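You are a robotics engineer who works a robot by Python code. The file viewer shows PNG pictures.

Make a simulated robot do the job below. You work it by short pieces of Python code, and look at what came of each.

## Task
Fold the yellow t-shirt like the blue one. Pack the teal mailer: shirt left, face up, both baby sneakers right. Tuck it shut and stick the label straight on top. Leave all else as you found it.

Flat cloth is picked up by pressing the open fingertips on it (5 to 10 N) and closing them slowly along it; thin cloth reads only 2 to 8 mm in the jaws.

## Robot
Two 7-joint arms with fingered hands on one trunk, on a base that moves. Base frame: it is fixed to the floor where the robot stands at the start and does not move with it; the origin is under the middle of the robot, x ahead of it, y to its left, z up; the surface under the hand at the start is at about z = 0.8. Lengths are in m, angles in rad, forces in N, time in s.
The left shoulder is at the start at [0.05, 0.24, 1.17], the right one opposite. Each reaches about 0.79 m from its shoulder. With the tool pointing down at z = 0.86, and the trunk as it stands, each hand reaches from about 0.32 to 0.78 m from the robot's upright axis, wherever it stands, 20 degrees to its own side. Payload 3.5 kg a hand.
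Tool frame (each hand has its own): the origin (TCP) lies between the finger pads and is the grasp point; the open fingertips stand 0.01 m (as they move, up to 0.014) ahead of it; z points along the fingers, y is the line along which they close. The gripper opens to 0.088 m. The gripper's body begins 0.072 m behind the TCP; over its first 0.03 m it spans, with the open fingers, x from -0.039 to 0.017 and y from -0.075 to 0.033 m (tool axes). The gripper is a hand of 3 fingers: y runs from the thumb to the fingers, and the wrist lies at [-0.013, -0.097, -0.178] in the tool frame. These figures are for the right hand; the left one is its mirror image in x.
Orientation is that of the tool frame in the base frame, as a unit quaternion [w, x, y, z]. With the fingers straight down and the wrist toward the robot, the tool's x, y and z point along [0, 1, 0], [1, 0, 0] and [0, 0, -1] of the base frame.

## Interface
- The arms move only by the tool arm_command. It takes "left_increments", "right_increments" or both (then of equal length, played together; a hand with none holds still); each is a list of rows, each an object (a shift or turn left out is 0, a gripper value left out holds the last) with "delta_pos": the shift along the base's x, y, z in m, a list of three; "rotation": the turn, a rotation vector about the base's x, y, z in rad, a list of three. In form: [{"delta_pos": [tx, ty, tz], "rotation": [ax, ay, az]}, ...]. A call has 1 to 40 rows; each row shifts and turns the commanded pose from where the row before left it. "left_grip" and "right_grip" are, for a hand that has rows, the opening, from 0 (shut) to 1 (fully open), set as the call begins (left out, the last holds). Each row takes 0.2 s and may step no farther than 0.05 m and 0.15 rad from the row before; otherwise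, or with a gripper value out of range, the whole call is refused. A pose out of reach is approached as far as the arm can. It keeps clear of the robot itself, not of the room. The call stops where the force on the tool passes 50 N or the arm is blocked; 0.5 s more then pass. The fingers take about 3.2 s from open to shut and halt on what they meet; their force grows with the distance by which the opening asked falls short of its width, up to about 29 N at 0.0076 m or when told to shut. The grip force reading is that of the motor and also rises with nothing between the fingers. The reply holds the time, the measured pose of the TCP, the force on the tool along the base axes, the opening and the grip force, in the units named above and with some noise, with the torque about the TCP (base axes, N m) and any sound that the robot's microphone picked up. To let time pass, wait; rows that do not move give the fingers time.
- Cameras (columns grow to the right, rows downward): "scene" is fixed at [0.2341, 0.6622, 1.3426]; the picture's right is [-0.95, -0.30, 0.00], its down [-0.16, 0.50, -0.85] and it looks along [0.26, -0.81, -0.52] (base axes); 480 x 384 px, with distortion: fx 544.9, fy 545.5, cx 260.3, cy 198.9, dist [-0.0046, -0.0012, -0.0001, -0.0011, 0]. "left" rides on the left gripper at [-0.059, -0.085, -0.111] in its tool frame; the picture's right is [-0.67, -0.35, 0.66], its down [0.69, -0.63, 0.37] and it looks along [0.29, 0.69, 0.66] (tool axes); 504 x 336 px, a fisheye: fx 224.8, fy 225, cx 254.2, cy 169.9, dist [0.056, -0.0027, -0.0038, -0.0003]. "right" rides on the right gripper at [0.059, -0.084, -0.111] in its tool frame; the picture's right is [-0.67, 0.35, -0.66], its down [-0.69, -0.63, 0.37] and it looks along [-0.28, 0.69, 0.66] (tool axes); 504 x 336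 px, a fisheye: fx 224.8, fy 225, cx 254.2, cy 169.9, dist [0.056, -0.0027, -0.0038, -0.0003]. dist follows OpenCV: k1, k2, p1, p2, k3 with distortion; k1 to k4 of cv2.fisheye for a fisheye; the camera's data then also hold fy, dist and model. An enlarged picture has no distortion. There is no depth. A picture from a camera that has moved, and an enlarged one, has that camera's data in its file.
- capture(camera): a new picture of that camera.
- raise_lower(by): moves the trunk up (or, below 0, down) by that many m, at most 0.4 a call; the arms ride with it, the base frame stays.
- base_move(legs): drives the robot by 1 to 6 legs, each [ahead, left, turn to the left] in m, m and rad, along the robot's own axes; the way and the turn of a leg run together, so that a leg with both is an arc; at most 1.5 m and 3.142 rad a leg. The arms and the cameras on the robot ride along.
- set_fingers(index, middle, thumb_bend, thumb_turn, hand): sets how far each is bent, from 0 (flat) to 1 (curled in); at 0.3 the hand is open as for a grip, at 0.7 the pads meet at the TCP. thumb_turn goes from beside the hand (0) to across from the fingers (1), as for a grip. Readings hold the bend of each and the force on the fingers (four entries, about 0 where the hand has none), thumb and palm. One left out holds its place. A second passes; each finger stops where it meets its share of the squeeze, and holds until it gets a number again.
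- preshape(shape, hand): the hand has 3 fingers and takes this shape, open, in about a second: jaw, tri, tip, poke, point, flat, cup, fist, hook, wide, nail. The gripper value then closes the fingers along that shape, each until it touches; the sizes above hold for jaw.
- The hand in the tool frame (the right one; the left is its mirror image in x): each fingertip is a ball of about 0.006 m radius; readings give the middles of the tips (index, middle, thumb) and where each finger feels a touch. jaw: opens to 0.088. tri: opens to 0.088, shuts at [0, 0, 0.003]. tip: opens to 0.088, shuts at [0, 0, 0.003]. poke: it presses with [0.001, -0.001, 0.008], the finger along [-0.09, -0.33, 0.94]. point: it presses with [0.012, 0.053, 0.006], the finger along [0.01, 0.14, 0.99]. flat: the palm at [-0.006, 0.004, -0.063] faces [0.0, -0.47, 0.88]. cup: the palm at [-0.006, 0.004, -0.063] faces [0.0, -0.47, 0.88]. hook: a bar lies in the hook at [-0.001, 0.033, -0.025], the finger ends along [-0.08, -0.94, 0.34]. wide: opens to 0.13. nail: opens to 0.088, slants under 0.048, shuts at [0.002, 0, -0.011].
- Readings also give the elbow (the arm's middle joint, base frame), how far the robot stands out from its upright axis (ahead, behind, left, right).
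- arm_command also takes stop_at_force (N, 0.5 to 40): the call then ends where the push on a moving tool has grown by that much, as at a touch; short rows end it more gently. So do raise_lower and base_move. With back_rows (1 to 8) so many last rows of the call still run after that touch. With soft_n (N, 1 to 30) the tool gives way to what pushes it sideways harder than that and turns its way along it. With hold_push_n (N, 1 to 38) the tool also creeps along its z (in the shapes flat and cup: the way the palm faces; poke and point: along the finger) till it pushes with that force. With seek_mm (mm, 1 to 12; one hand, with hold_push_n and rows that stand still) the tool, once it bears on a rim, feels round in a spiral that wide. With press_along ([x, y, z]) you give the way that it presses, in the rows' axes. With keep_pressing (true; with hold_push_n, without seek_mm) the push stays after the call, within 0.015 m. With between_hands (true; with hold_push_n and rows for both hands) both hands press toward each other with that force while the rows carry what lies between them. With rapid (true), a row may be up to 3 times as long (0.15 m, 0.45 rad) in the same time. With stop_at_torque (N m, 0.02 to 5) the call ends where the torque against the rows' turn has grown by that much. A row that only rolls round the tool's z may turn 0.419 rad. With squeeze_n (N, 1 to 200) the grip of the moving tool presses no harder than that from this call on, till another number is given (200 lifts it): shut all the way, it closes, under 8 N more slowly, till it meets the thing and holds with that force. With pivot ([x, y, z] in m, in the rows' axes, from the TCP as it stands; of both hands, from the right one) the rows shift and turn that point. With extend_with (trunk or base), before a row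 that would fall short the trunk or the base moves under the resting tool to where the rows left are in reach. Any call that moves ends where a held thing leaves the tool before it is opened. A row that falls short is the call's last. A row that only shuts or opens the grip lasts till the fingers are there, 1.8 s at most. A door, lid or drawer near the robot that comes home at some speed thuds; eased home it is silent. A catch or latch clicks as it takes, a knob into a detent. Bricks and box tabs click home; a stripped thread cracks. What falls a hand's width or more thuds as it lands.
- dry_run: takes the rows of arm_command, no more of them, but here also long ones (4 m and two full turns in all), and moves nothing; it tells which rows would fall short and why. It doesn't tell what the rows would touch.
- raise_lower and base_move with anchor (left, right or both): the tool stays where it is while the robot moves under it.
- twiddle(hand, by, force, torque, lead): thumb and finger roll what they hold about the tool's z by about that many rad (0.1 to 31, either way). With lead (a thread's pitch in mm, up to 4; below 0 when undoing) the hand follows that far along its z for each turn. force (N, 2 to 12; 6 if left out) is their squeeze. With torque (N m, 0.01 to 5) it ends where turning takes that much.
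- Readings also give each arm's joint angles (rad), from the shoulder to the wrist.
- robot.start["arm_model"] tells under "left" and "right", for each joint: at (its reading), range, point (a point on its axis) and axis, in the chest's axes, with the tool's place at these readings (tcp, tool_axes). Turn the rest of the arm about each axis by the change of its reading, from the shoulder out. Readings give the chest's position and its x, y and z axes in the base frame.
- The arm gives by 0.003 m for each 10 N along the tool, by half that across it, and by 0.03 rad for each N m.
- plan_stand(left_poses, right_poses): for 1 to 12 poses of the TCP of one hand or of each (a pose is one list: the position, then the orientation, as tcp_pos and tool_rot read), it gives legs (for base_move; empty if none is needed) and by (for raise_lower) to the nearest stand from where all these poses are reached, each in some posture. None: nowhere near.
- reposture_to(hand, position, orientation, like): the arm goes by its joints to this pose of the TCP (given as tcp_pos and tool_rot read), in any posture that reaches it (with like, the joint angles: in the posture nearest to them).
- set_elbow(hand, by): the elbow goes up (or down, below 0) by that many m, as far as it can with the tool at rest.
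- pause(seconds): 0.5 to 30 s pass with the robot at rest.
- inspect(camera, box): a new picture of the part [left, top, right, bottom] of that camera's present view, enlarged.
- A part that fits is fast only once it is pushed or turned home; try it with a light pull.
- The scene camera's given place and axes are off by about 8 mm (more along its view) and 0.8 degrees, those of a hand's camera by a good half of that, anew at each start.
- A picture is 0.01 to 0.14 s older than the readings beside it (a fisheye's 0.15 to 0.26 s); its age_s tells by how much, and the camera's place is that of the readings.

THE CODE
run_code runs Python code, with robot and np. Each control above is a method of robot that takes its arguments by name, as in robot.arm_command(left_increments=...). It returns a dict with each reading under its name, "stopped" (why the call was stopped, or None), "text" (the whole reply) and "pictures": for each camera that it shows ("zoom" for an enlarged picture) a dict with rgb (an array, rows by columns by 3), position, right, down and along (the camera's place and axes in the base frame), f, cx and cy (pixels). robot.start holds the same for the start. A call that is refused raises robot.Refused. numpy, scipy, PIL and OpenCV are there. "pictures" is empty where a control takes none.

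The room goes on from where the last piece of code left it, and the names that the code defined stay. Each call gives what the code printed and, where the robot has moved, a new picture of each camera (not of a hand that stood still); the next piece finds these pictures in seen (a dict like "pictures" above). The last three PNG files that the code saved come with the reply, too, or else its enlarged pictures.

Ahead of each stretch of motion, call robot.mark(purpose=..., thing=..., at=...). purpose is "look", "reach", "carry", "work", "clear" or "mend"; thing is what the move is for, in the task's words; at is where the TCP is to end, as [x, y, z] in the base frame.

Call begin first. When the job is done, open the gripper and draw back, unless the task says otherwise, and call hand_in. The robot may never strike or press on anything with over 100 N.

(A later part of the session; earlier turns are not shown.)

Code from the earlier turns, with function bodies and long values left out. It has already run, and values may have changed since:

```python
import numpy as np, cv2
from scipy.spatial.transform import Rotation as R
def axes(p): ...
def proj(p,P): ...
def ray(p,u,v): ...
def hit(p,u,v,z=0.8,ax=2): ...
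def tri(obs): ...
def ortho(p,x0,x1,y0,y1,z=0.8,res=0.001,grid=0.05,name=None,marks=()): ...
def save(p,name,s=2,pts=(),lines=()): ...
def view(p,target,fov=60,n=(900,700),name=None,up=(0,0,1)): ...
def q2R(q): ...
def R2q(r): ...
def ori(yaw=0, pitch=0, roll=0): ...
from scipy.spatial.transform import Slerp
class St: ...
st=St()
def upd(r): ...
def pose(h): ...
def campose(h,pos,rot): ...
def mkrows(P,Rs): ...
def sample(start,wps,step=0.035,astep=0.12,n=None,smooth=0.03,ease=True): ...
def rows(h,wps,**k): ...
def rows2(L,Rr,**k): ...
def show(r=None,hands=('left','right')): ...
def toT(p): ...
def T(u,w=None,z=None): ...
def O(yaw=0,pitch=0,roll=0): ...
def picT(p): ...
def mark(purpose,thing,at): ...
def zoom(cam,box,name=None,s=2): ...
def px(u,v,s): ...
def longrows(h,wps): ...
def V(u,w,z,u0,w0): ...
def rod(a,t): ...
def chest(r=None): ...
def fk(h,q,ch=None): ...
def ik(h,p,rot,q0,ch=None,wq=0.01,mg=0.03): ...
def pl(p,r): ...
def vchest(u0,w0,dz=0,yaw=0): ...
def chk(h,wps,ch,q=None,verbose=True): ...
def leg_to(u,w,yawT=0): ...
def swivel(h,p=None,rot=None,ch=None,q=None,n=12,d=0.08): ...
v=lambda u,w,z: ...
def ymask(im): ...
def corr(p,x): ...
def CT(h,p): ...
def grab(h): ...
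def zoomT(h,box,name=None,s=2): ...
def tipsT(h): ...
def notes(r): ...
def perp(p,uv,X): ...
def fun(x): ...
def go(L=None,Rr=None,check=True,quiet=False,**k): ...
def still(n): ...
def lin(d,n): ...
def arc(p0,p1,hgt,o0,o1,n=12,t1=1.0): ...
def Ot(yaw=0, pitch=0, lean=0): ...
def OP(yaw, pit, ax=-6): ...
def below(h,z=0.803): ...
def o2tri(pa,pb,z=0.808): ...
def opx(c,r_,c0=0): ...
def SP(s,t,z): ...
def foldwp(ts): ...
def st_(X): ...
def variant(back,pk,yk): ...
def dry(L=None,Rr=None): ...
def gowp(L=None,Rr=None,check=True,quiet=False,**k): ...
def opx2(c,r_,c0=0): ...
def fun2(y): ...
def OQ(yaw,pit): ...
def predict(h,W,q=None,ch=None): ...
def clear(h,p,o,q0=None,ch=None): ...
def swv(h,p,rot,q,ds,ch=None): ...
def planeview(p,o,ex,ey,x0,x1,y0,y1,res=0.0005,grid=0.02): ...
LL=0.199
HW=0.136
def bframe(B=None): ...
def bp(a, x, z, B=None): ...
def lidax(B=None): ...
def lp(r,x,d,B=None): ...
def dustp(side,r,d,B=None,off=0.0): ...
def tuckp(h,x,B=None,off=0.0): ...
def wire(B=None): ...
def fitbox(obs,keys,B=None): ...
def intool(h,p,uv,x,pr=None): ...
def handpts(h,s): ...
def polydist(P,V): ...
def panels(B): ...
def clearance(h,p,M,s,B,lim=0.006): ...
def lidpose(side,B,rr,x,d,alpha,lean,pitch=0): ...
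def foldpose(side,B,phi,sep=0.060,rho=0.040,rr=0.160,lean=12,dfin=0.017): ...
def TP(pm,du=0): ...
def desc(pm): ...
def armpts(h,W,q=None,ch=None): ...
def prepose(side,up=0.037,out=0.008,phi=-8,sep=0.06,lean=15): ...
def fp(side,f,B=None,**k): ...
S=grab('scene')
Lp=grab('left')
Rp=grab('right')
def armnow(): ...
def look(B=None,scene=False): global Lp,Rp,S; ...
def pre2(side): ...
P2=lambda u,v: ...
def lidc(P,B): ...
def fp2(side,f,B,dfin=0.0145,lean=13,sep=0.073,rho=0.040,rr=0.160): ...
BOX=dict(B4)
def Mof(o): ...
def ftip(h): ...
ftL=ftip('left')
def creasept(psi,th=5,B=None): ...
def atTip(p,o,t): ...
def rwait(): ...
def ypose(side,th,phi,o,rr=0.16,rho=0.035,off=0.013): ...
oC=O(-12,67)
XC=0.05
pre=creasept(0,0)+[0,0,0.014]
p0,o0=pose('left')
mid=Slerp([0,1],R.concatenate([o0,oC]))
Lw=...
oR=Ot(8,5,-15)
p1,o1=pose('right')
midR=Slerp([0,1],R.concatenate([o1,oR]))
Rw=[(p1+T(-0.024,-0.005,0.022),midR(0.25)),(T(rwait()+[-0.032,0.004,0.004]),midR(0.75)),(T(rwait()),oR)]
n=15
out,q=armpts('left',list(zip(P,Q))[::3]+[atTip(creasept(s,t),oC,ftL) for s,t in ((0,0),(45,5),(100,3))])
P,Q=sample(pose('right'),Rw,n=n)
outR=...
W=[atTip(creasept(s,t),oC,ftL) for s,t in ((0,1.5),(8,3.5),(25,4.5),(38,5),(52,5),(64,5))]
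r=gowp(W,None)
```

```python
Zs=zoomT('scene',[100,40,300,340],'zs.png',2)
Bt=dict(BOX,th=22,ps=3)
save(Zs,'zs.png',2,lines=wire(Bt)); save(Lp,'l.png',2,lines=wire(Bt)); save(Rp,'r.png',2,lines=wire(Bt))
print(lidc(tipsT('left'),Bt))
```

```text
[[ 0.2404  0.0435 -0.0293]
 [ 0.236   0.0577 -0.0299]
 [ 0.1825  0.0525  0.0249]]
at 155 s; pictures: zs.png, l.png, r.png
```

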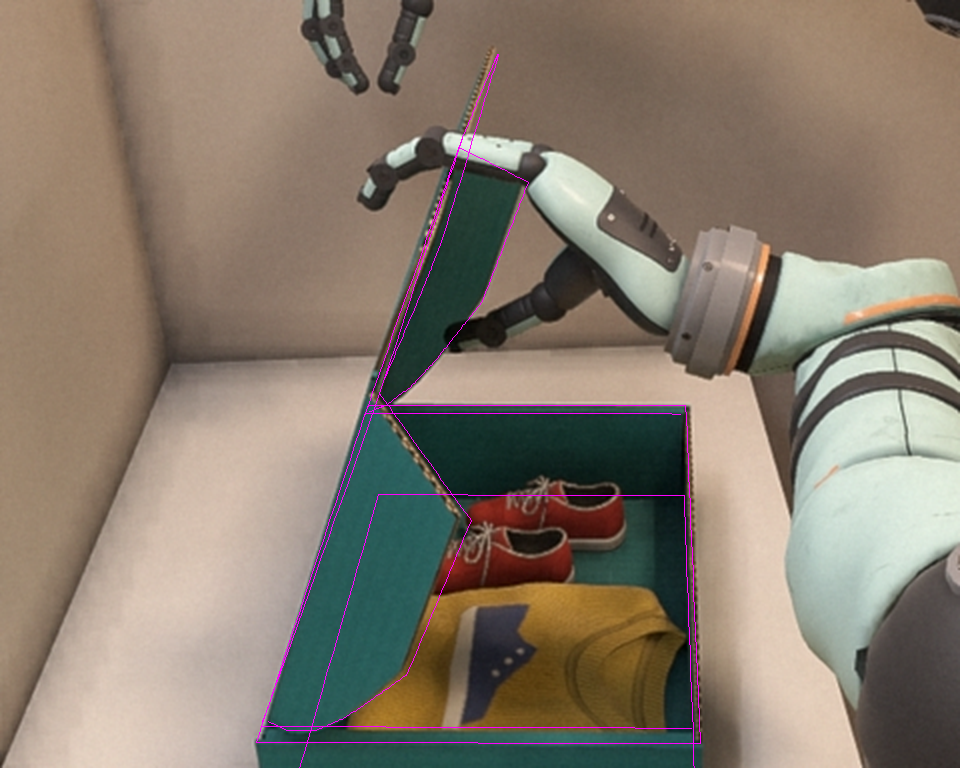

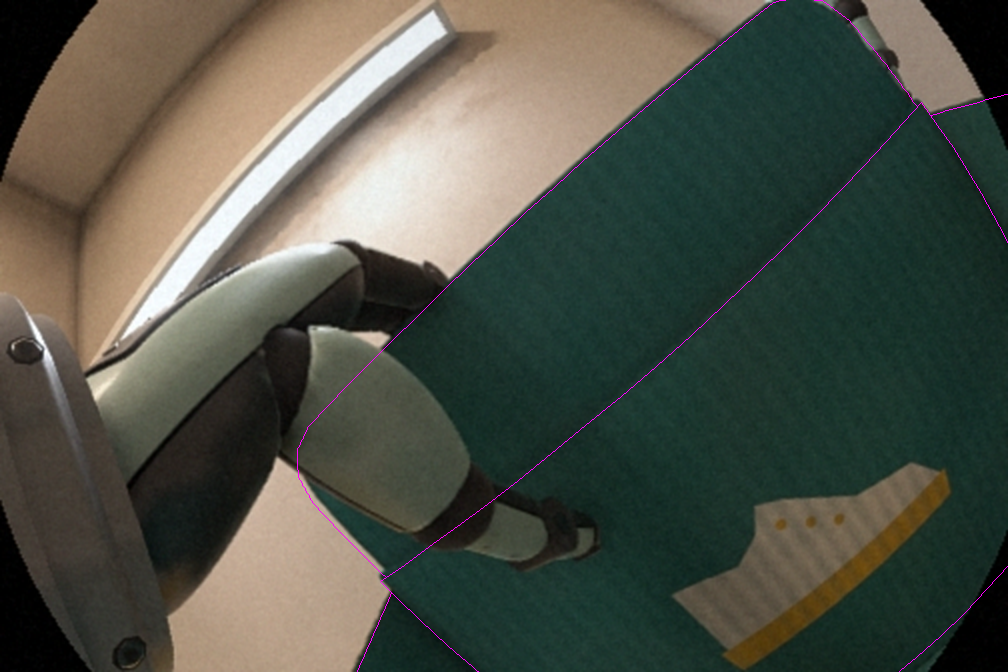

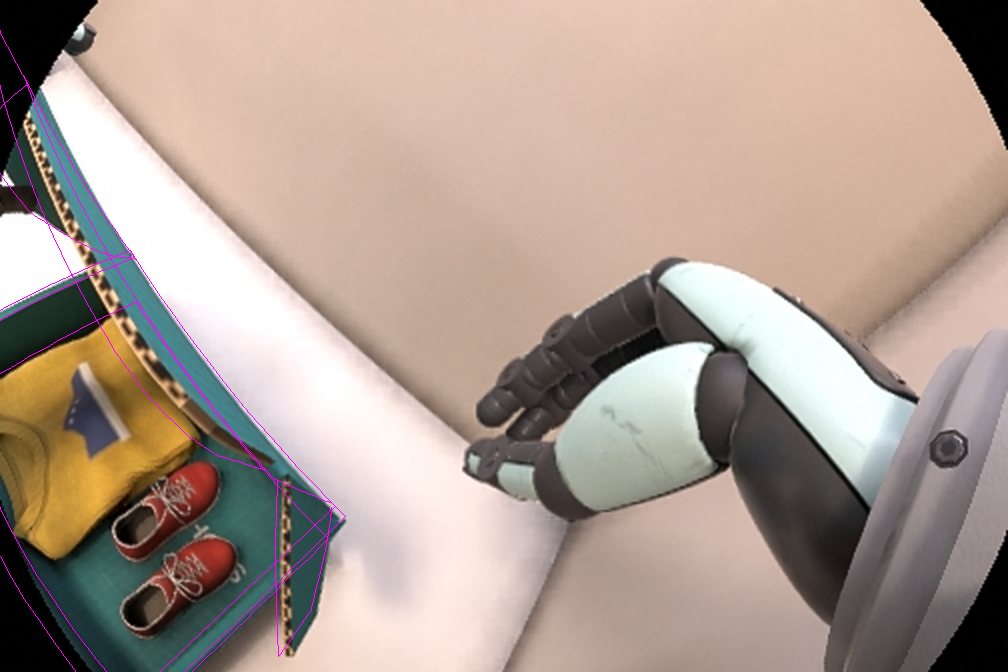

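```python
cmdL=W[-1]   # last commanded pose of the left hand
def gowp(L=None,Rr=None,check=True,quiet=False,sL=None,sR=None,**k):
    Ws={h:[s or pose(h)]+[(np.array(w[0],float),w[1]) for w in W] for h,W,s in (('left',L,sL),('right',Rr,sR)) if W is not None}
    n=len(next(iter(Ws.values()))); out={h:[W[0]] for h,W in Ws.items()}
    for i in range(n-1):
        m=max(1,max(int(np.ceil(max(np.linalg.norm(W[i+1][0]-W[i][0])/0.048,(W[i+1][1]*W[i][1].inv()).magnitude()/0.145))) for W in Ws.values()))
        for h,W in Ws.items():
            sl=Slerp([0,1],R.concatenate([W[i][1],W[i+1][1]]))
            for j in range(1,m+1): out[h].append((W[i][0]+(W[i+1][0]-W[i][0])*j/m,sl(j/m)))
    inc={h+'_increments':mkrows([w[0] for w in W],[w[1] for w in W]) for h,W in out.items()}
    if check:
        d=robot.dry_run(**inc)['text']
        if not d.startswith('every'): print('NOT RUN:',d); raise RuntimeError('dry run')
        if check=='only': print('dry ok'); return
    r=upd(robot.arm_command(**inc,**k))
    if not quiet: show(); notes(r)
    return r
Bt=dict(BOX,th=21,ps=2)
E=tuckp(0.061,XC,Bt); pc,oc=cmdL; print('edge in commanded tool frame',Mof(oc).T@(E-toT(pc)),'measured',Mof(pose('left')[1]).T@(E-toT(pose('left')[0])))
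def edgepose(th,psi,pit,ey=0.033,ez=-0.031):
    o=O(-12,pit); return atTip(tuckp(0.061,XC,dict(BOX,th=th,ps=psi),off=0.001),o,np.array([0.0,ey,ez]))
plan=[(16,2,70,0.037),(11,6,74,0.035),(7,18,80,0.034),(4,30,85,0.033),(2,42,90,0.033),(1,52,89,0.033),(0,62,87,0.033),(0,72,84,0.033),(0,81,82,0.033)]
Wc=[edgepose(*a) for a in plan]
for a,w in zip(plan,Wc): print(a,np.round(toT(w[0]),3),clearance('left',toT(w[0]),Mof(w[1]),0.038,dict(BOX,th=a[0],ps=a[1]),lim=0.012))
q=np.array(st.r['left_joint angles'])
for w in Wc:
    q,e,a=ik('left',*w,q); print(np.round(q,2),np.round(toT(fk('left',q)[2][3:6]),3).tolist())
gowp(Wc,None,check='only',sL=cmdL)
```

```text
edge in commanded tool frame [-0.00338743  0.03963279 -0.03907393] measured [-0.00331365  0.03675426 -0.03131175]
(16, 2, 70, 0.037) [ 0.533 -0.047  1.075] ['index/tuck -8', 'middle/tuck -6', 'thumbtip/lid 11']
(11, 6, 74, 0.035) [ 0.555 -0.049  1.083] ['index/tuck -6', 'middle/tuck -5', 'thumbtip/lid 1']
(7, 18, 80, 0.034) [ 0.565 -0.051  1.085] ['index/tuck -5', 'middle/tuck -4', 'thumbtip/lid -0']
(4, 30, 85, 0.033) [ 0.57  -0.051  1.085] ['index/tuck -4', 'middle/tuck -3', 'thumbtip/lid 0']
(2, 42, 90, 0.033) [ 0.571 -0.052  1.081] ['index/tuck -4', 'middle/tuck -4', 'thumbtip/lid 2']
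(1, 52, 89, 0.033) [ 0.568 -0.052  1.074] ['index/tuck -4', 'middle/tuck -3', 'thumbtip/lid 9']
(0, 62, 87, 0.033) [ 0.565 -0.051  1.065] ['indextip/tuck 12', 'index/tuck -3', 'middle/tuck -3']
(0, 72, 84, 0.033) [ 0.559 -0.051  1.054] ['indextip/tuck 5', 'index/tuck -3', 'middletip/tuck 6', 'middle/tuck -3']
(0, 81, 82, 0.033) [ 0.555 -0.05   1.044] ['indextip/tuck -1', 'index/tuck -3', 'middletip/tuck -1', 'middle/tuck -3']
[ 1.57 -0.11 -1.51  1.21  0.11 -1.84  2.41] [[0.335, 0.285, 1.115], [0.356, 0.195, 1.09], [0.34, 0.007, 1.045]]
[ 1.6  -0.14 -1.55  1.09  0.05 -1.78  2.47] [[0.332, 0.278, 1.121], [0.362, 0.191, 1.093], [0.364, 0.004, 1.039]]
[ 1.59 -0.18 -1.6   0.96 -0.03 -1.77  2.56] [[0.325, 0.267, 1.116], [0.362, 0.184, 1.085], [0.38, 0.002, 1.021]]
[ 1.58 -0.24 -1.65  0.83 -0.1  -1.76  2.64] [[0.315, 0.256, 1.108], [0.358, 0.177, 1.075], [0.391, -0.001, 1.004]]
[ 1.55 -0.31 -1.7   0.66 -0.17 -1.76  2.73] [[0.299, 0.242, 1.096], [0.351, 0.169, 1.062], [0.4, -0.003, 0.985]]
[ 1.54 -0.3  -1.7   0.69 -0.16 -1.77  2.73] [[0.3, 0.244, 1.093], [0.349, 0.17, 1.058], [0.395, -0.002, 0.98]]
[ 1.53 -0.29 -1.69  0.73 -0.14 -1.78  2.71] [[0.302, 0.248, 1.092], [0.349, 0.173, 1.055], [0.389, -0.001, 0.978]]
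[ 1.52 -0.27 -1.68  0.8  -0.12 -1.79  2.67] [[0.306, 0.254, 1.09], [0.349, 0.177, 1.053], [0.379, 0.001, 0.976]]
[ 1.5  -0.26 -1.68  0.83 -0.1  -1.79  2.65] [[0.307, 0.257, 1.087], [0.347, 0.178, 1.049], [0.372, 0.002, 0.972]]
NOT RUN: left hand would fall short: row 5 (row 5: the arm would meet the robot's body; short by 0.004 m and 0.087 rad; the last pose is in reach with the trunk moved by -0.05 m; with extend_with the robot looks for a place from which the rows are in reach)
left fingertips at the last pose, as now bent (base frame): [[0.545, 0.148, 1.085], [0.544, 0.162, 1.08], [0.534, 0.152, 1.005]]
Traceback (most recent call last):
  File "code102", line 29, in <module>
    gowp(Wc,None,check='only',sL=cmdL)
    ~~~~^^^^^^^^^^^^^^^^^^^^^^^^^^^^^^
  File "code102", line 14, in gowp
    if not d.startswith('every'): print('NOT RUN:',d); raise RuntimeError('dry run')
                                                       ^^^^^^^^^^^^^^^^^^^^^^^^^^^^^
RuntimeError: dry run
at 155 s; pictures: scene
```

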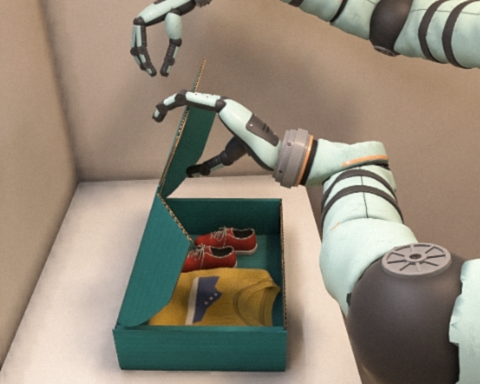

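```python
def edgepose(th,psi,pit,ey=0.033,yaw=-12,ez=-0.031):
    o=O(yaw,pit); return atTip(tuckp(0.061,XC-0.004,dict(BOX,th=th,ps=psi),off=0.001),o,np.array([-0.007,ey,ez]))
plan=[(16,2,70,0.037,-15),(11,6,75,0.035,-18),(7,17,80,0.034,-21),(4,28,85,0.033,-24),(2,39,88,0.033,-24),(1,50,88,0.033,-24),(0,62,86,0.033,-24),(0,72,84,0.033,-24),(0,81,82,0.033,-24)]
Wc=[edgepose(*a) for a in plan]
for a,w in zip(plan,Wc): print(a,np.round(toT(w[0]),3),clearance('left',toT(w[0]),Mof(w[1]),0.038,dict(BOX,th=a[0],ps=a[1]),lim=0.012))
q=np.array(st.r['left_joint angles'])
for w in Wc:
    q,e,a=ik('left',*w,q); print(np.round(q,2),np.round(toT(fk('left',q)[2][3:6]),3).tolist())
try: gowp(Wc,None,check='only',sL=cmdL)
except RuntimeError: pass
```

```text
(16, 2, 70, 0.037, -15) [ 0.534 -0.045  1.075] ['index/tuck -7', 'middle/tuck -7', 'thumbtip/lid 9']
(11, 6, 75, 0.035, -18) [ 0.557 -0.049  1.083] ['index/tuck -5', 'middle/tuck -5', 'thumbtip/lid -2']
(7, 17, 80, 0.034, -21) [ 0.567 -0.052  1.086] ['index/tuck -4', 'middle/tuck -4', 'thumbtip/lid -3']
(4, 28, 85, 0.033, -24) [ 0.572 -0.055  1.086] ['index/tuck -3', 'middle/tuck -4', 'thumbtip/lid -3']
(2, 39, 88, 0.033, -24) [ 0.573 -0.055  1.083] ['index/tuck -3', 'middle/tuck -4', 'thumbtip/lid 1']
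(1, 50, 88, 0.033, -24) [ 0.569 -0.055  1.075] ['index/tuck -3', 'middle/tuck -4', 'thumbtip/lid 8']
(0, 62, 86, 0.033, -24) [ 0.565 -0.054  1.064] ['indextip/tuck 11', 'index/tuck -3', 'middle/tuck -3']
(0, 72, 84, 0.033, -24) [ 0.56  -0.054  1.054] ['indextip/tuck 5', 'index/tuck -3', 'middletip/tuck 7', 'middle/tuck -3']
(0, 81, 82, 0.033, -24) [ 0.556 -0.053  1.044] ['indextip/tuck -1', 'index/tuck -3', 'middletip/tuck -0', 'middle/tuck -3']
[ 1.58 -0.07 -1.53  1.26  0.09 -1.8   2.42] [[0.342, 0.296, 1.12], [0.362, 0.206, 1.094], [0.344, 0.019, 1.045]]
[ 1.61 -0.07 -1.6   1.16 -0.   -1.7   2.51] [[0.343, 0.294, 1.129], [0.373, 0.208, 1.098], [0.373, 0.024, 1.036]]
[ 1.62 -0.08 -1.66  1.07 -0.11 -1.65  2.62] [[0.341, 0.291, 1.128], [0.377, 0.208, 1.094], [0.392, 0.029, 1.021]]
[ 1.61 -0.11 -1.71  0.97 -0.21 -1.63  2.74] [[0.337, 0.285, 1.122], [0.379, 0.207, 1.086], [0.408, 0.032, 1.005]]
[ 1.59 -0.15 -1.74  0.88 -0.25 -1.65  2.8 ] [[0.33, 0.277, 1.112], [0.376, 0.201, 1.075], [0.413, 0.03, 0.992]]
[ 1.57 -0.16 -1.74  0.88 -0.26 -1.66  2.81] [[0.328, 0.277, 1.107], [0.373, 0.201, 1.069], [0.409, 0.03, 0.984]]
[ 1.56 -0.15 -1.74  0.92 -0.24 -1.66  2.78] [[0.329, 0.28, 1.105], [0.372, 0.204, 1.066], [0.402, 0.032, 0.98]]
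[ 1.55 -0.14 -1.74  0.96 -0.22 -1.67  2.76] [[0.331, 0.284, 1.102], [0.37, 0.207, 1.062], [0.394, 0.034, 0.976]]
[ 1.54 -0.13 -1.74  0.99 -0.2  -1.67  2.74] [[0.331, 0.287, 1.1], [0.369, 0.209, 1.059], [0.388, 0.036, 0.972]]
dry ok
at 155 s; pictures: scene
```

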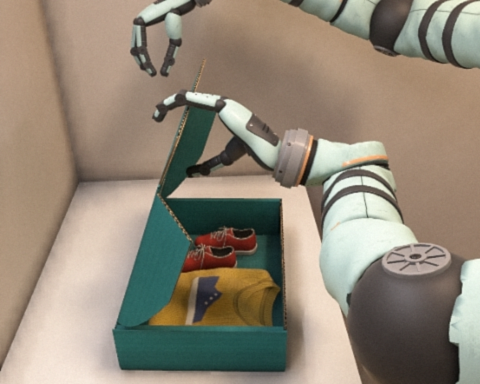

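```python
mark('work','front flap of the mailer',Wc[3][0])
r=gowp(Wc[:4],None,sL=cmdL); cmdL=Wc[3]; print(st.r['left_touch'])
look(dict(BOX,th=4,ps=28),scene=True)
```

```text
t 156.1 stopped None base [-0.0533, 0.1882, 0.362] trunk [-0.249, 0.205]
  left T [ 0.5709 -0.0546  1.0867] yaw/pitch/roll [-23.9  84.1  -0.1] F [-3.1 -2.2  8.9] w 0.0643 gf 0.0 ff [6.4, 0.0, 0.0, 0.0, 4.0, 0.0] elbT [0.343 0.298 1.11 ]
  right T [ 0.5577 -0.2732  1.0756] yaw/pitch/roll [ 9.6  5.4 15. ] F [ 1.  -0.9  0.7] w 0.005 gf 0.1 ff [0.1, 0.0, 0.0, 0.1, 0.0, 0.0] elbT [ 0.188 -0.319  1.127]
NOTES ["left joints allow a turn about the tool's z of: [1.222, -0.349]", 'stops so far: 1']
[[-0.0071, 0.033, -0.0266], None, [0.0055, -0.0424, 0.0084]]
at 156 s; pictures: scene, left, s.png, l.png, r.png
```

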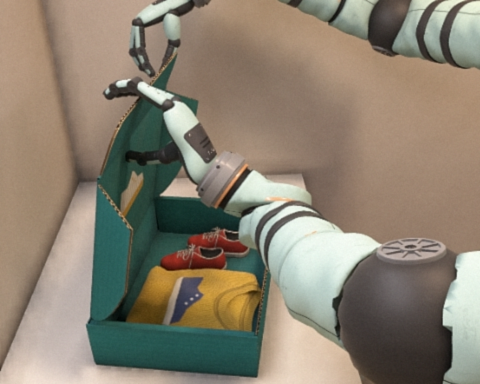

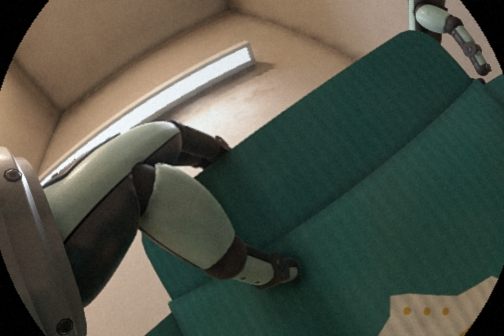

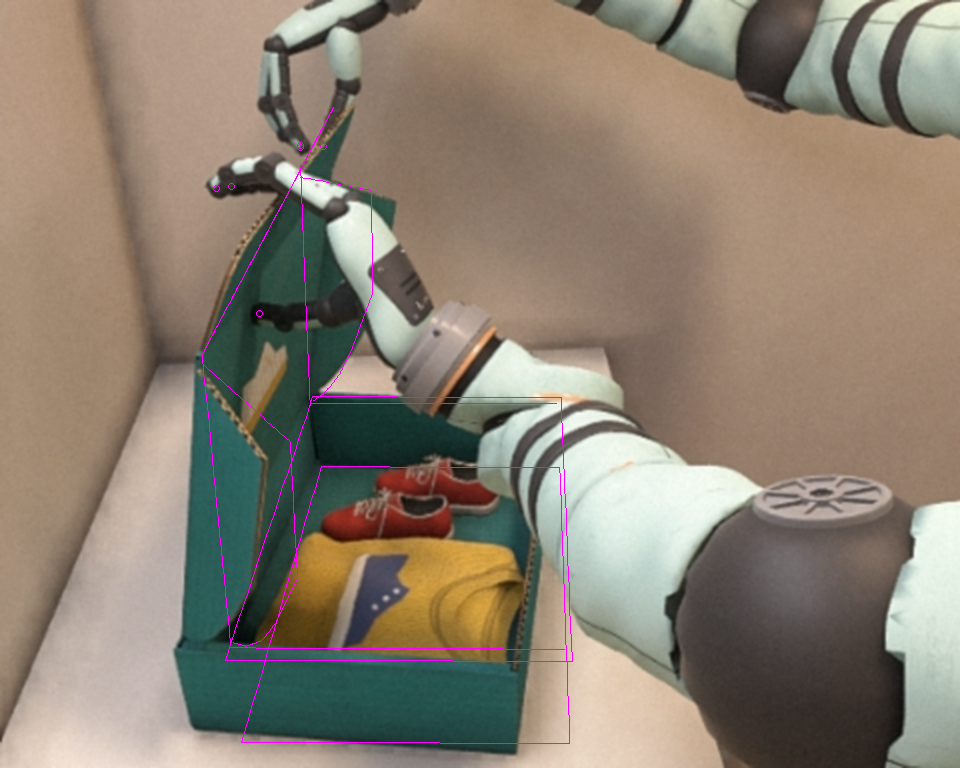

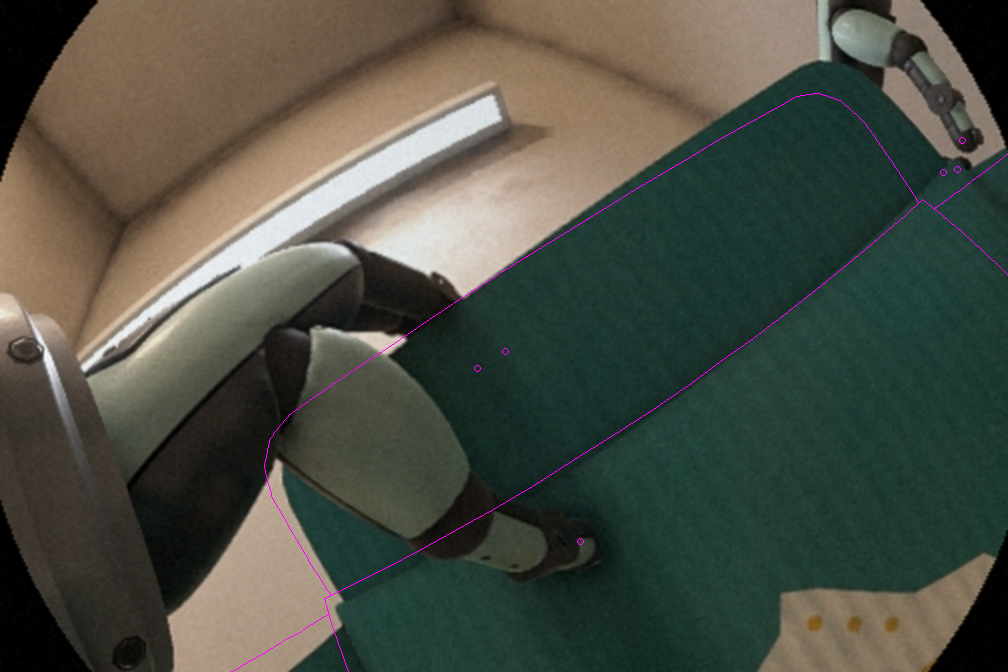

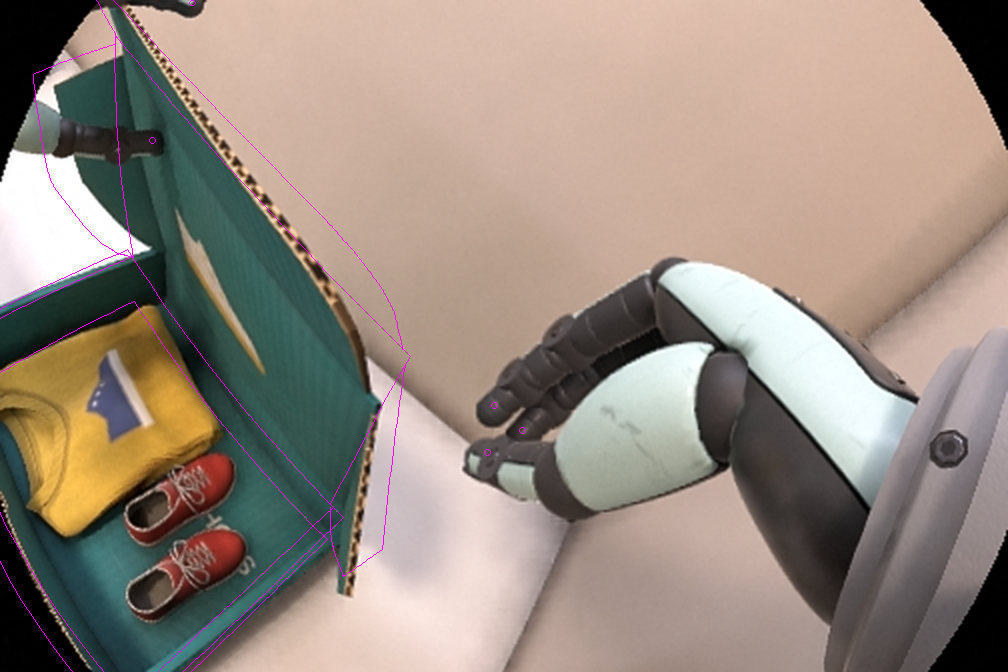

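```python
obs=[(S,P2(176,648),lambda b:bp(0,.149,0,b)),(S,P2(194,727),lambda b:bp(0,.149,-0.07,b)),(S,P2(520,670),lambda b:bp(0.204,.149,0,b)),(S,P2(517,752),lambda b:bp(0.204,.149,-0.07,b)),
(S,P2(197,355),lambda b:lp(LL,HW,0,b)),(S,P2(266,458),lambda b:dustp(1,0.172,0.06,b)),(S,P2(395,201),lambda b:dustp(-1,0.172,0.06,b)),
(Rp,P2(380,402),lambda b:lp(LL,-HW,0,b)),(Rp,P2(346,596),lambda b:dustp(-1,0.172,0.06,b)),(Rp,P2(163,252),lambda b:lp(0.002,HW,0,b)),(Rp,P2(55,86),lambda b:dustp(1,0.172,0.06,b)),
(Lp,P2(336,606),lambda b:lp(LL,HW,0,b))]
B5=fitbox(obs,['u','w','yaw','th','fl','fr'],dict(BOX,th=8,ps=22))
pL,oL=pose('left'); Ec=toT(pL+oL.apply(st.r['left_touch'][0])); print('edge contact',Ec,lidc(Ec,B5),lidc(tipsT('left'),B5))
e=lidc(Ec,B5); B5['ps']=float(np.degrees(np.arctan2(e[2]+0.001,e[0]-LL))); print(B5['ps'])
look(B5,scene=True)
```

```text
{'u': 0.604, 'w': -0.1089, 'yaw': -8.9149, 'th': 11.831, 'fl': 51.9969, 'fr': 49.5532, 'ps': 22} res mm [0.9 2.4 1.2 1.2 1.5 0.2 0.4 0.4 0.7 3.6 3.5 3. ]
edge contact [ 0.54700238 -0.05172098  1.12227208] [0.2593 0.0477 0.0123] [[ 0.2514  0.0423 -0.0173]
 [ 0.2545  0.0554 -0.0214]
 [ 0.1798  0.0498  0.0066]]
12.438229527869956
at 157 s; pictures: s.png, l.png, r.png
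```

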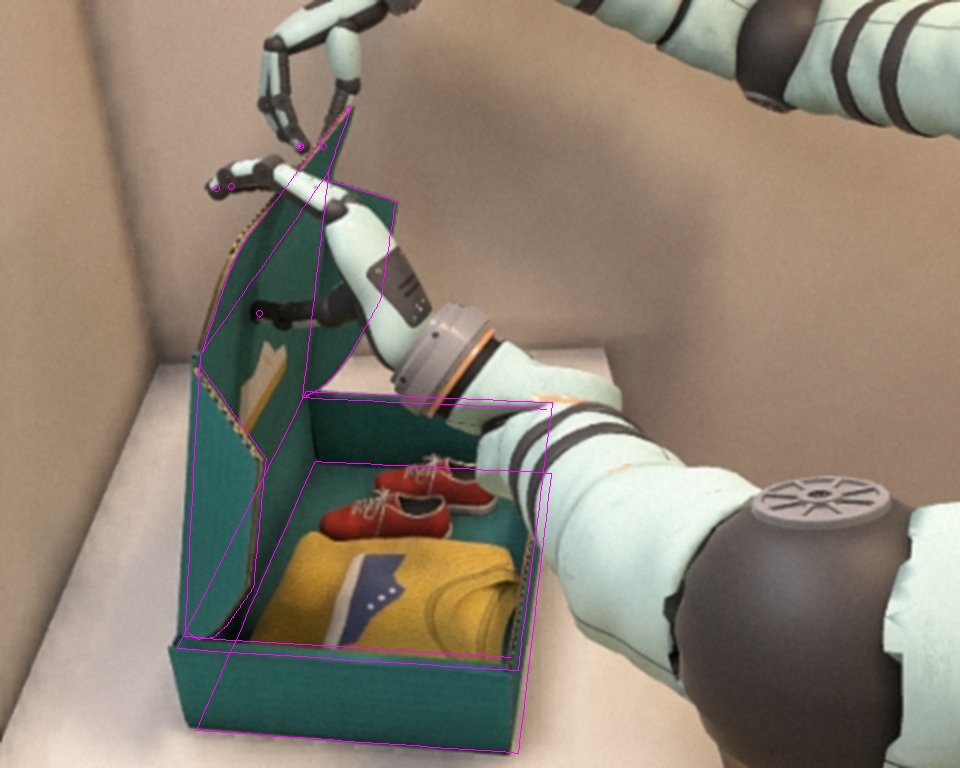

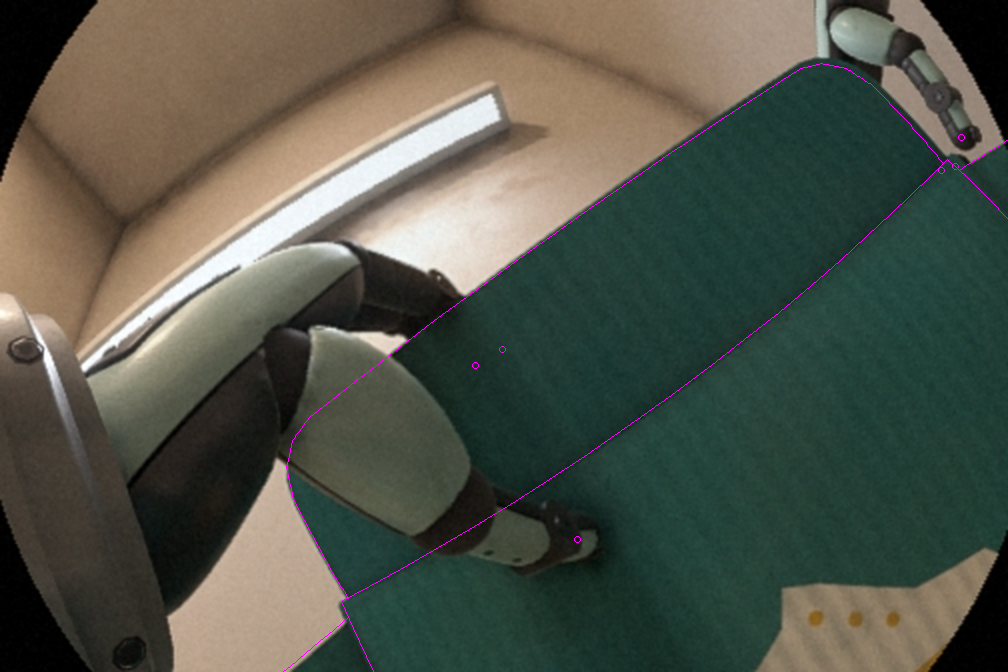

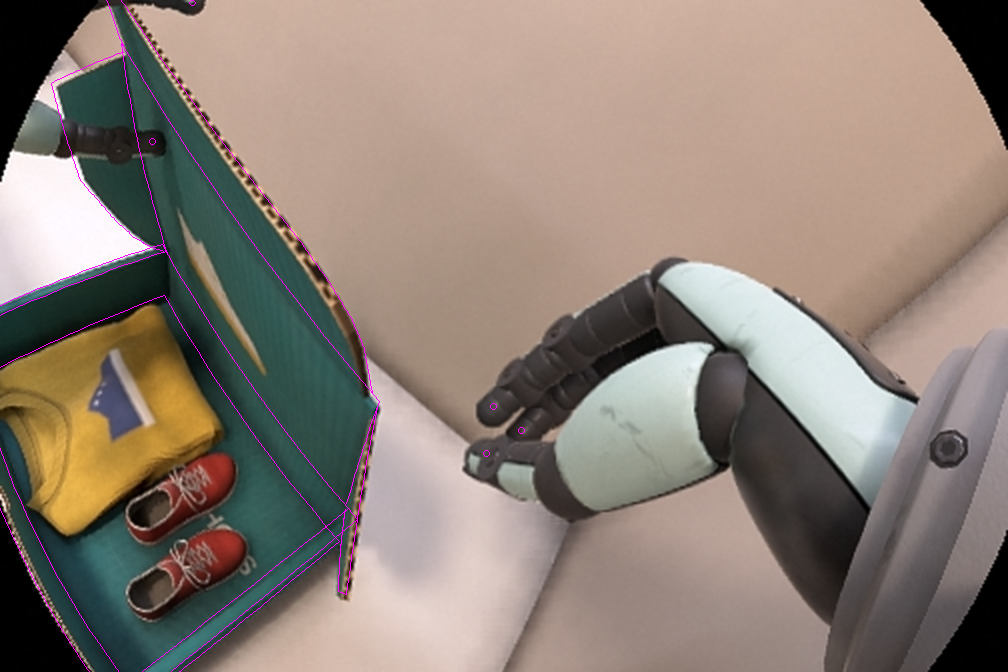

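```python
BOX=dict(B5); XE=0.0477
def edgepose(th,psi,pit,ey=0.033,yaw=-24,ez=-0.028):
    o=O(yaw,pit); return atTip(tuckp(0.061,XE,dict(BOX,th=th,ps=psi),off=0.001),o,np.array([-0.007,ey,ez]))
print(toT(cmdL[0]),toT(edgepose(11.8,12.4,85,0.034)[0]))
plan=[(12,19,88,0.036),(12.5,30,88,0.035),(13,42,88,0.034),(13,54,87,0.033)]
Wc=[edgepose(*a) for a in plan]
for a,w in zip(plan,Wc): print(a,np.round(toT(w[0]),3),clearance('left',toT(w[0]),Mof(w[1]),0.038,dict(BOX,th=a[0],ps=a[1]),lim=0.012))
mark('work','front flap of the mailer',Wc[-1][0])
r=gowp(Wc,None,sL=cmdL); cmdL=Wc[-1]; print(st.r['left_touch'])
look(dict(BOX,th=13,ps=54),scene=True)
```

```text
[ 0.57247897 -0.05477412  1.08619985] [ 0.57302552 -0.05552971  1.08553288]
(12, 19, 88, 0.036) [ 0.568 -0.055  1.081] ['index/tuck -6', 'middle/tuck -6', 'thumbtip/lid -1']
(12.5, 30, 88, 0.035) [ 0.556 -0.053  1.075] ['index/tuck -5', 'middle/tuck -5', 'thumbtip/lid 10']
(13, 42, 88, 0.034) [ 0.546 -0.052  1.066] ['index/tuck -4', 'middle/tuck -4']
(13, 54, 87, 0.033) [ 0.539 -0.051  1.055] ['indextip/tuck 9', 'index/tuck -3', 'middletip/tuck 10', 'middle/tuck -3']
t 158.1 stopped None base [-0.0535, 0.1882, 0.362] trunk [-0.249, 0.205]
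  left T [ 0.5338 -0.0496  1.0597] yaw/pitch/roll [-24.   86.8  -0. ] F [-5.4 -0.5 18.5] w 0.0649 gf 0.0 ff [14.7, 0.1, 0.1, 0.0, 0.1, 0.0] elbT [0.332 0.303 1.073]
  right T [ 0.5551 -0.2722  1.0768] yaw/pitch/roll [ 9.6  5.6 14.8] F [ 1.  -0.7  1.1] w 0.005 gf 0.0 ff [0.0, 0.1, 0.1, 0.0, 0.1, 0.0] elbT [ 0.19  -0.318  1.127]
NOTES ["left joints allow a turn about the tool's z of: [1.396, -0.349]", 'stops so far: 1']
[[-0.0071, 0.0382, -0.0262], None, None]
at 158 s; pictures: scene, left, s.png, l.png, r.png
```

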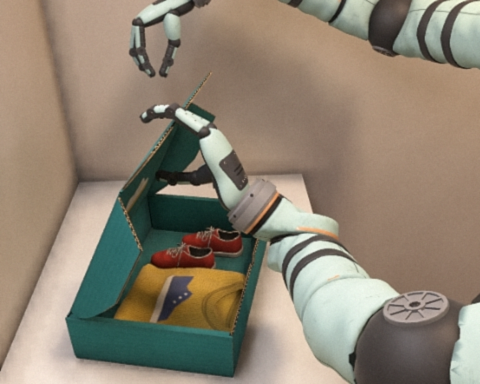

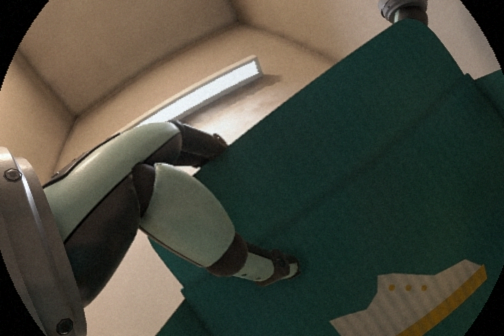

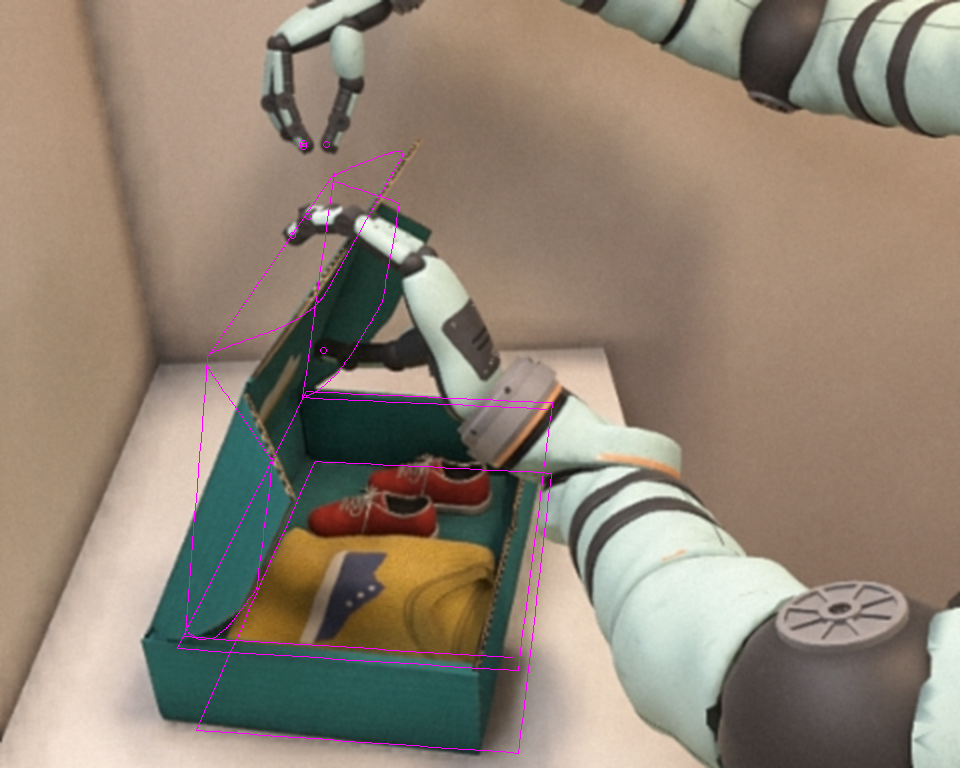

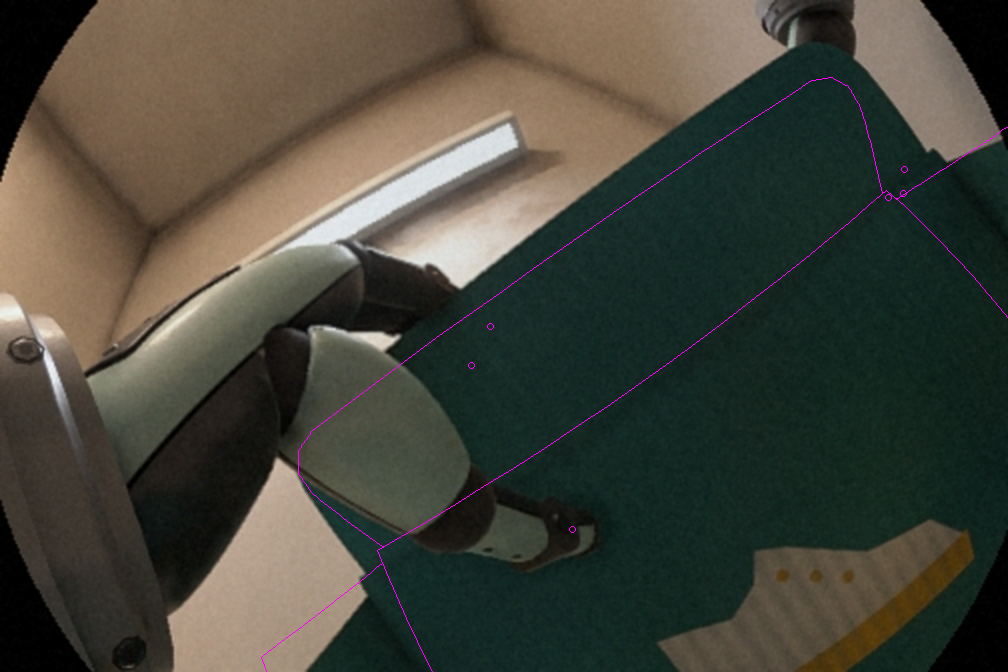

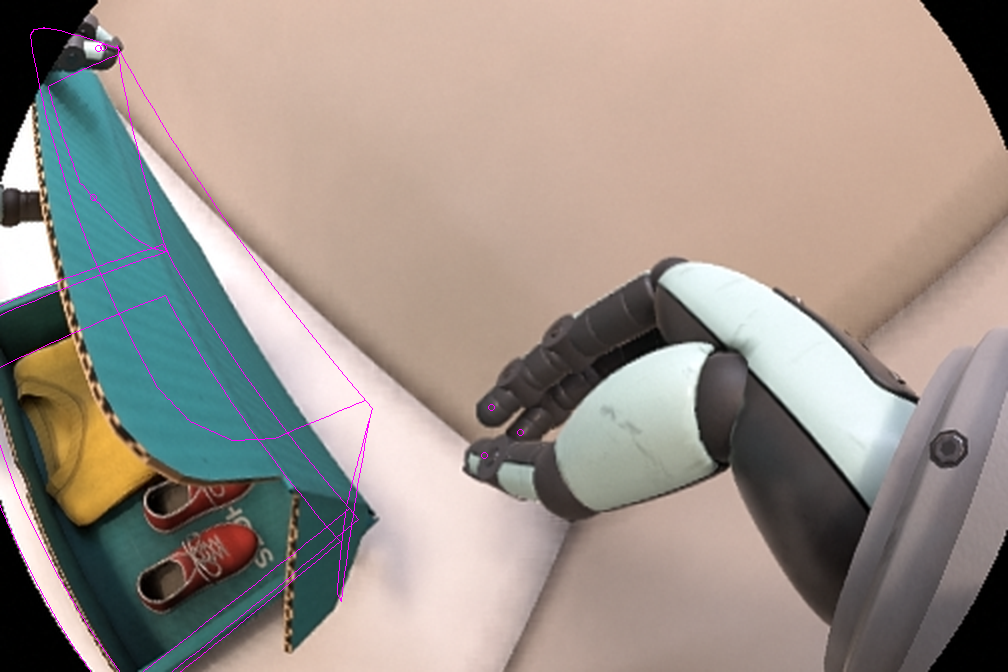

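```python
pL,oL=pose('left')
Wc=[(pL+T(-0.006,0.001,0.010),oL),(pL+T(-0.024,0.007,0.028),O(-24,82)),(pL+T(-0.05,0.03,0.036),O(-24,74))]
mark('clear','front flap of the mailer',Wc[-1][0])
r=gowp(Wc,None,sL=cmdL); cmdL=Wc[-1]
look(dict(BOX,th=20,ps=5),scene=True)
```

```text
t 159.8 stopped None base [-0.0534, 0.1882, 0.362] trunk [-0.249, 0.205]
  left T [ 0.4843 -0.02    1.0948] yaw/pitch/roll [-24.   73.7   0. ] F [ 0.1 -2.1  2.6] w 0.0645 gf 0.1 ff [0.1, 0.0, 0.0, 0.1, 0.1, 0.0] elbT [0.359 0.355 1.089]
  right T [ 0.5586 -0.2739  1.0749] yaw/pitch/roll [ 9.6  5.4 15. ] F [ 1.1  0.2 -0.8] w 0.005 gf 0.1 ff [0.1, 0.0, 0.0, 0.1, 0.0, 0.1] elbT [ 0.188 -0.32   1.127]
NOTES ["left joints allow a turn about the tool's z of: [1.92, -0.698]", 'stops so far: 1']
at 160 s; pictures: scene, left, s.png, l.png, r.png
```

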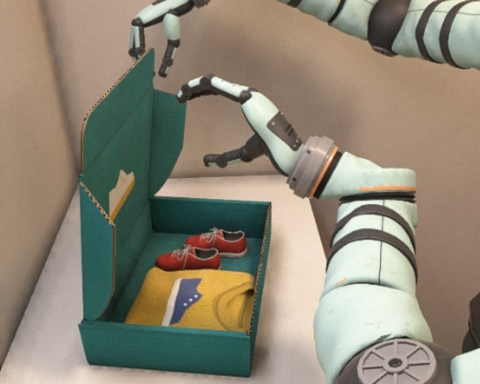

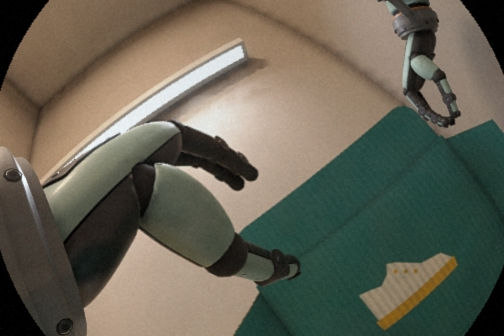

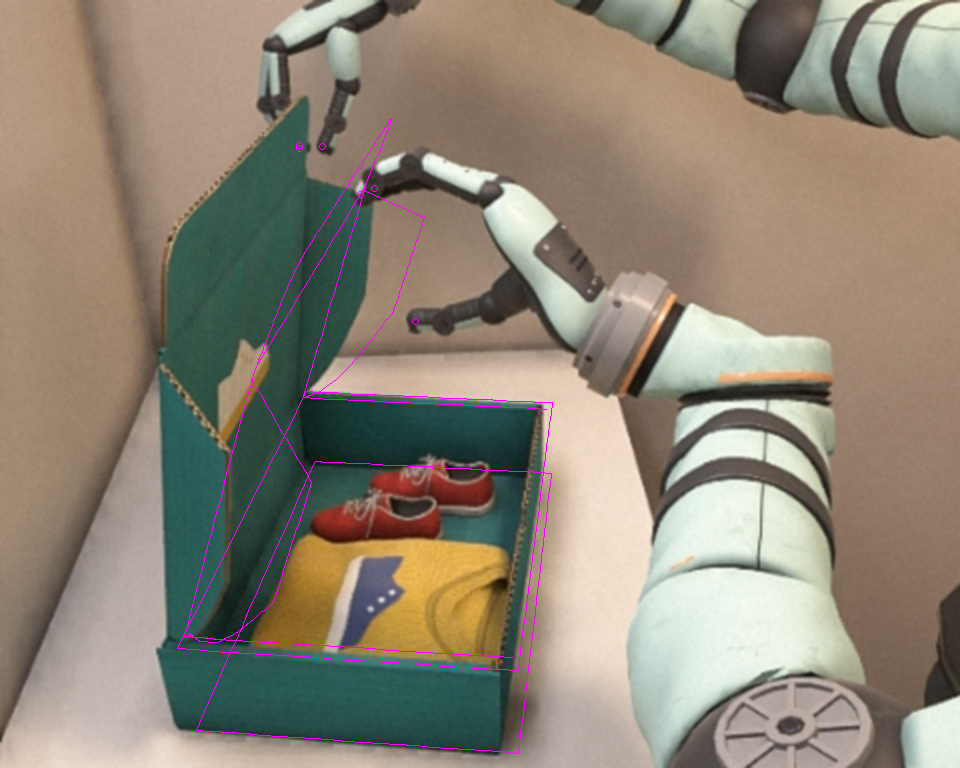

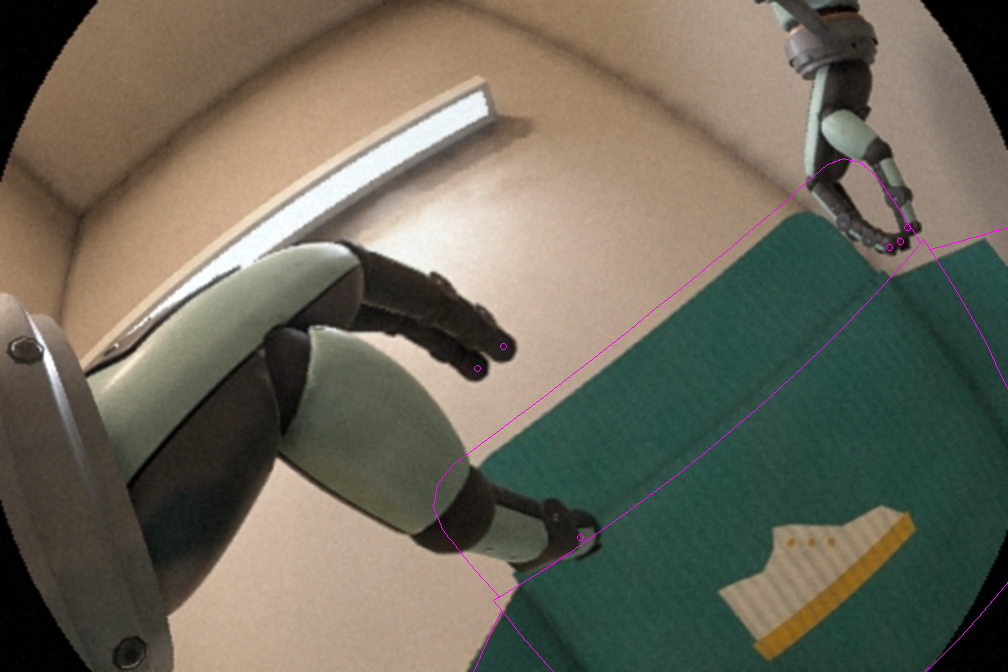

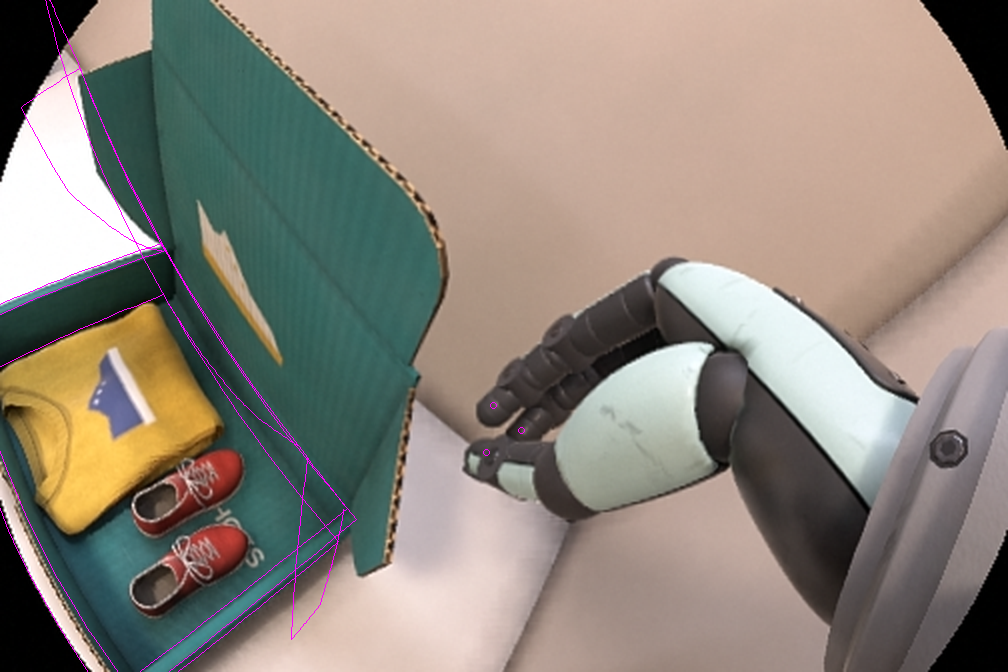

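```python
obs=[(S,P2(158,649),lambda b:bp(0,.149,0,b)),(S,P2(178,727),lambda b:bp(0,.149,-0.07,b)),(S,P2(503,668),lambda b:bp(0.204,.149,0,b)),(S,P2(500,751),lambda b:bp(0.204,.149,-0.07,b)),(S,P2(545,405),lambda b:bp(0.204,-.149,0,b)),
(S,P2(162,352),lambda b:lp(LL,HW,0,b)),(S,P2(228,450),lambda b:dustp(1,0.172,0.06,b)),(S,P2(374,197),lambda b:dustp(-1,0.172,0.06,b)),
(Rp,P2(418,376),lambda b:lp(LL,-HW,0,b)),(Rp,P2(388,567),lambda b:dustp(-1,0.172,0.06,b)),(Rp,P2(358,575),lambda b:dustp(-1,0.085,0.06,b)),(Rp,P2(80,77),lambda b:dustp(1,0.172,0.06,b)),(Rp,P2(97,172),lambda b:dustp(1,0.085,0.06,b)),
(Lp,P2(985,239),lambda b:dustp(-1,0.172,0.06,b)),(Lp,P2(886,273),lambda b:lp(LL,-HW,0,b))]
B6=fitbox(obs,['u','w','yaw','th','fl','fr'],dict(BOX,th=7,ps=2))
look(B6,scene=True)
```

```text
{'u': 0.6137, 'w': -0.1117, 'yaw': -9.4375, 'th': 9.1453, 'fl': 52.1757, 'fr': 48.0954, 'ps': 2} res mm [1.9 0.8 2.9 1.  3.2 1.3 0.2 1.5 0.4 1.4 1.1 3.8 0.2 2.3 3.4]
at 160 s; pictures: s.png, l.png, r.png
```

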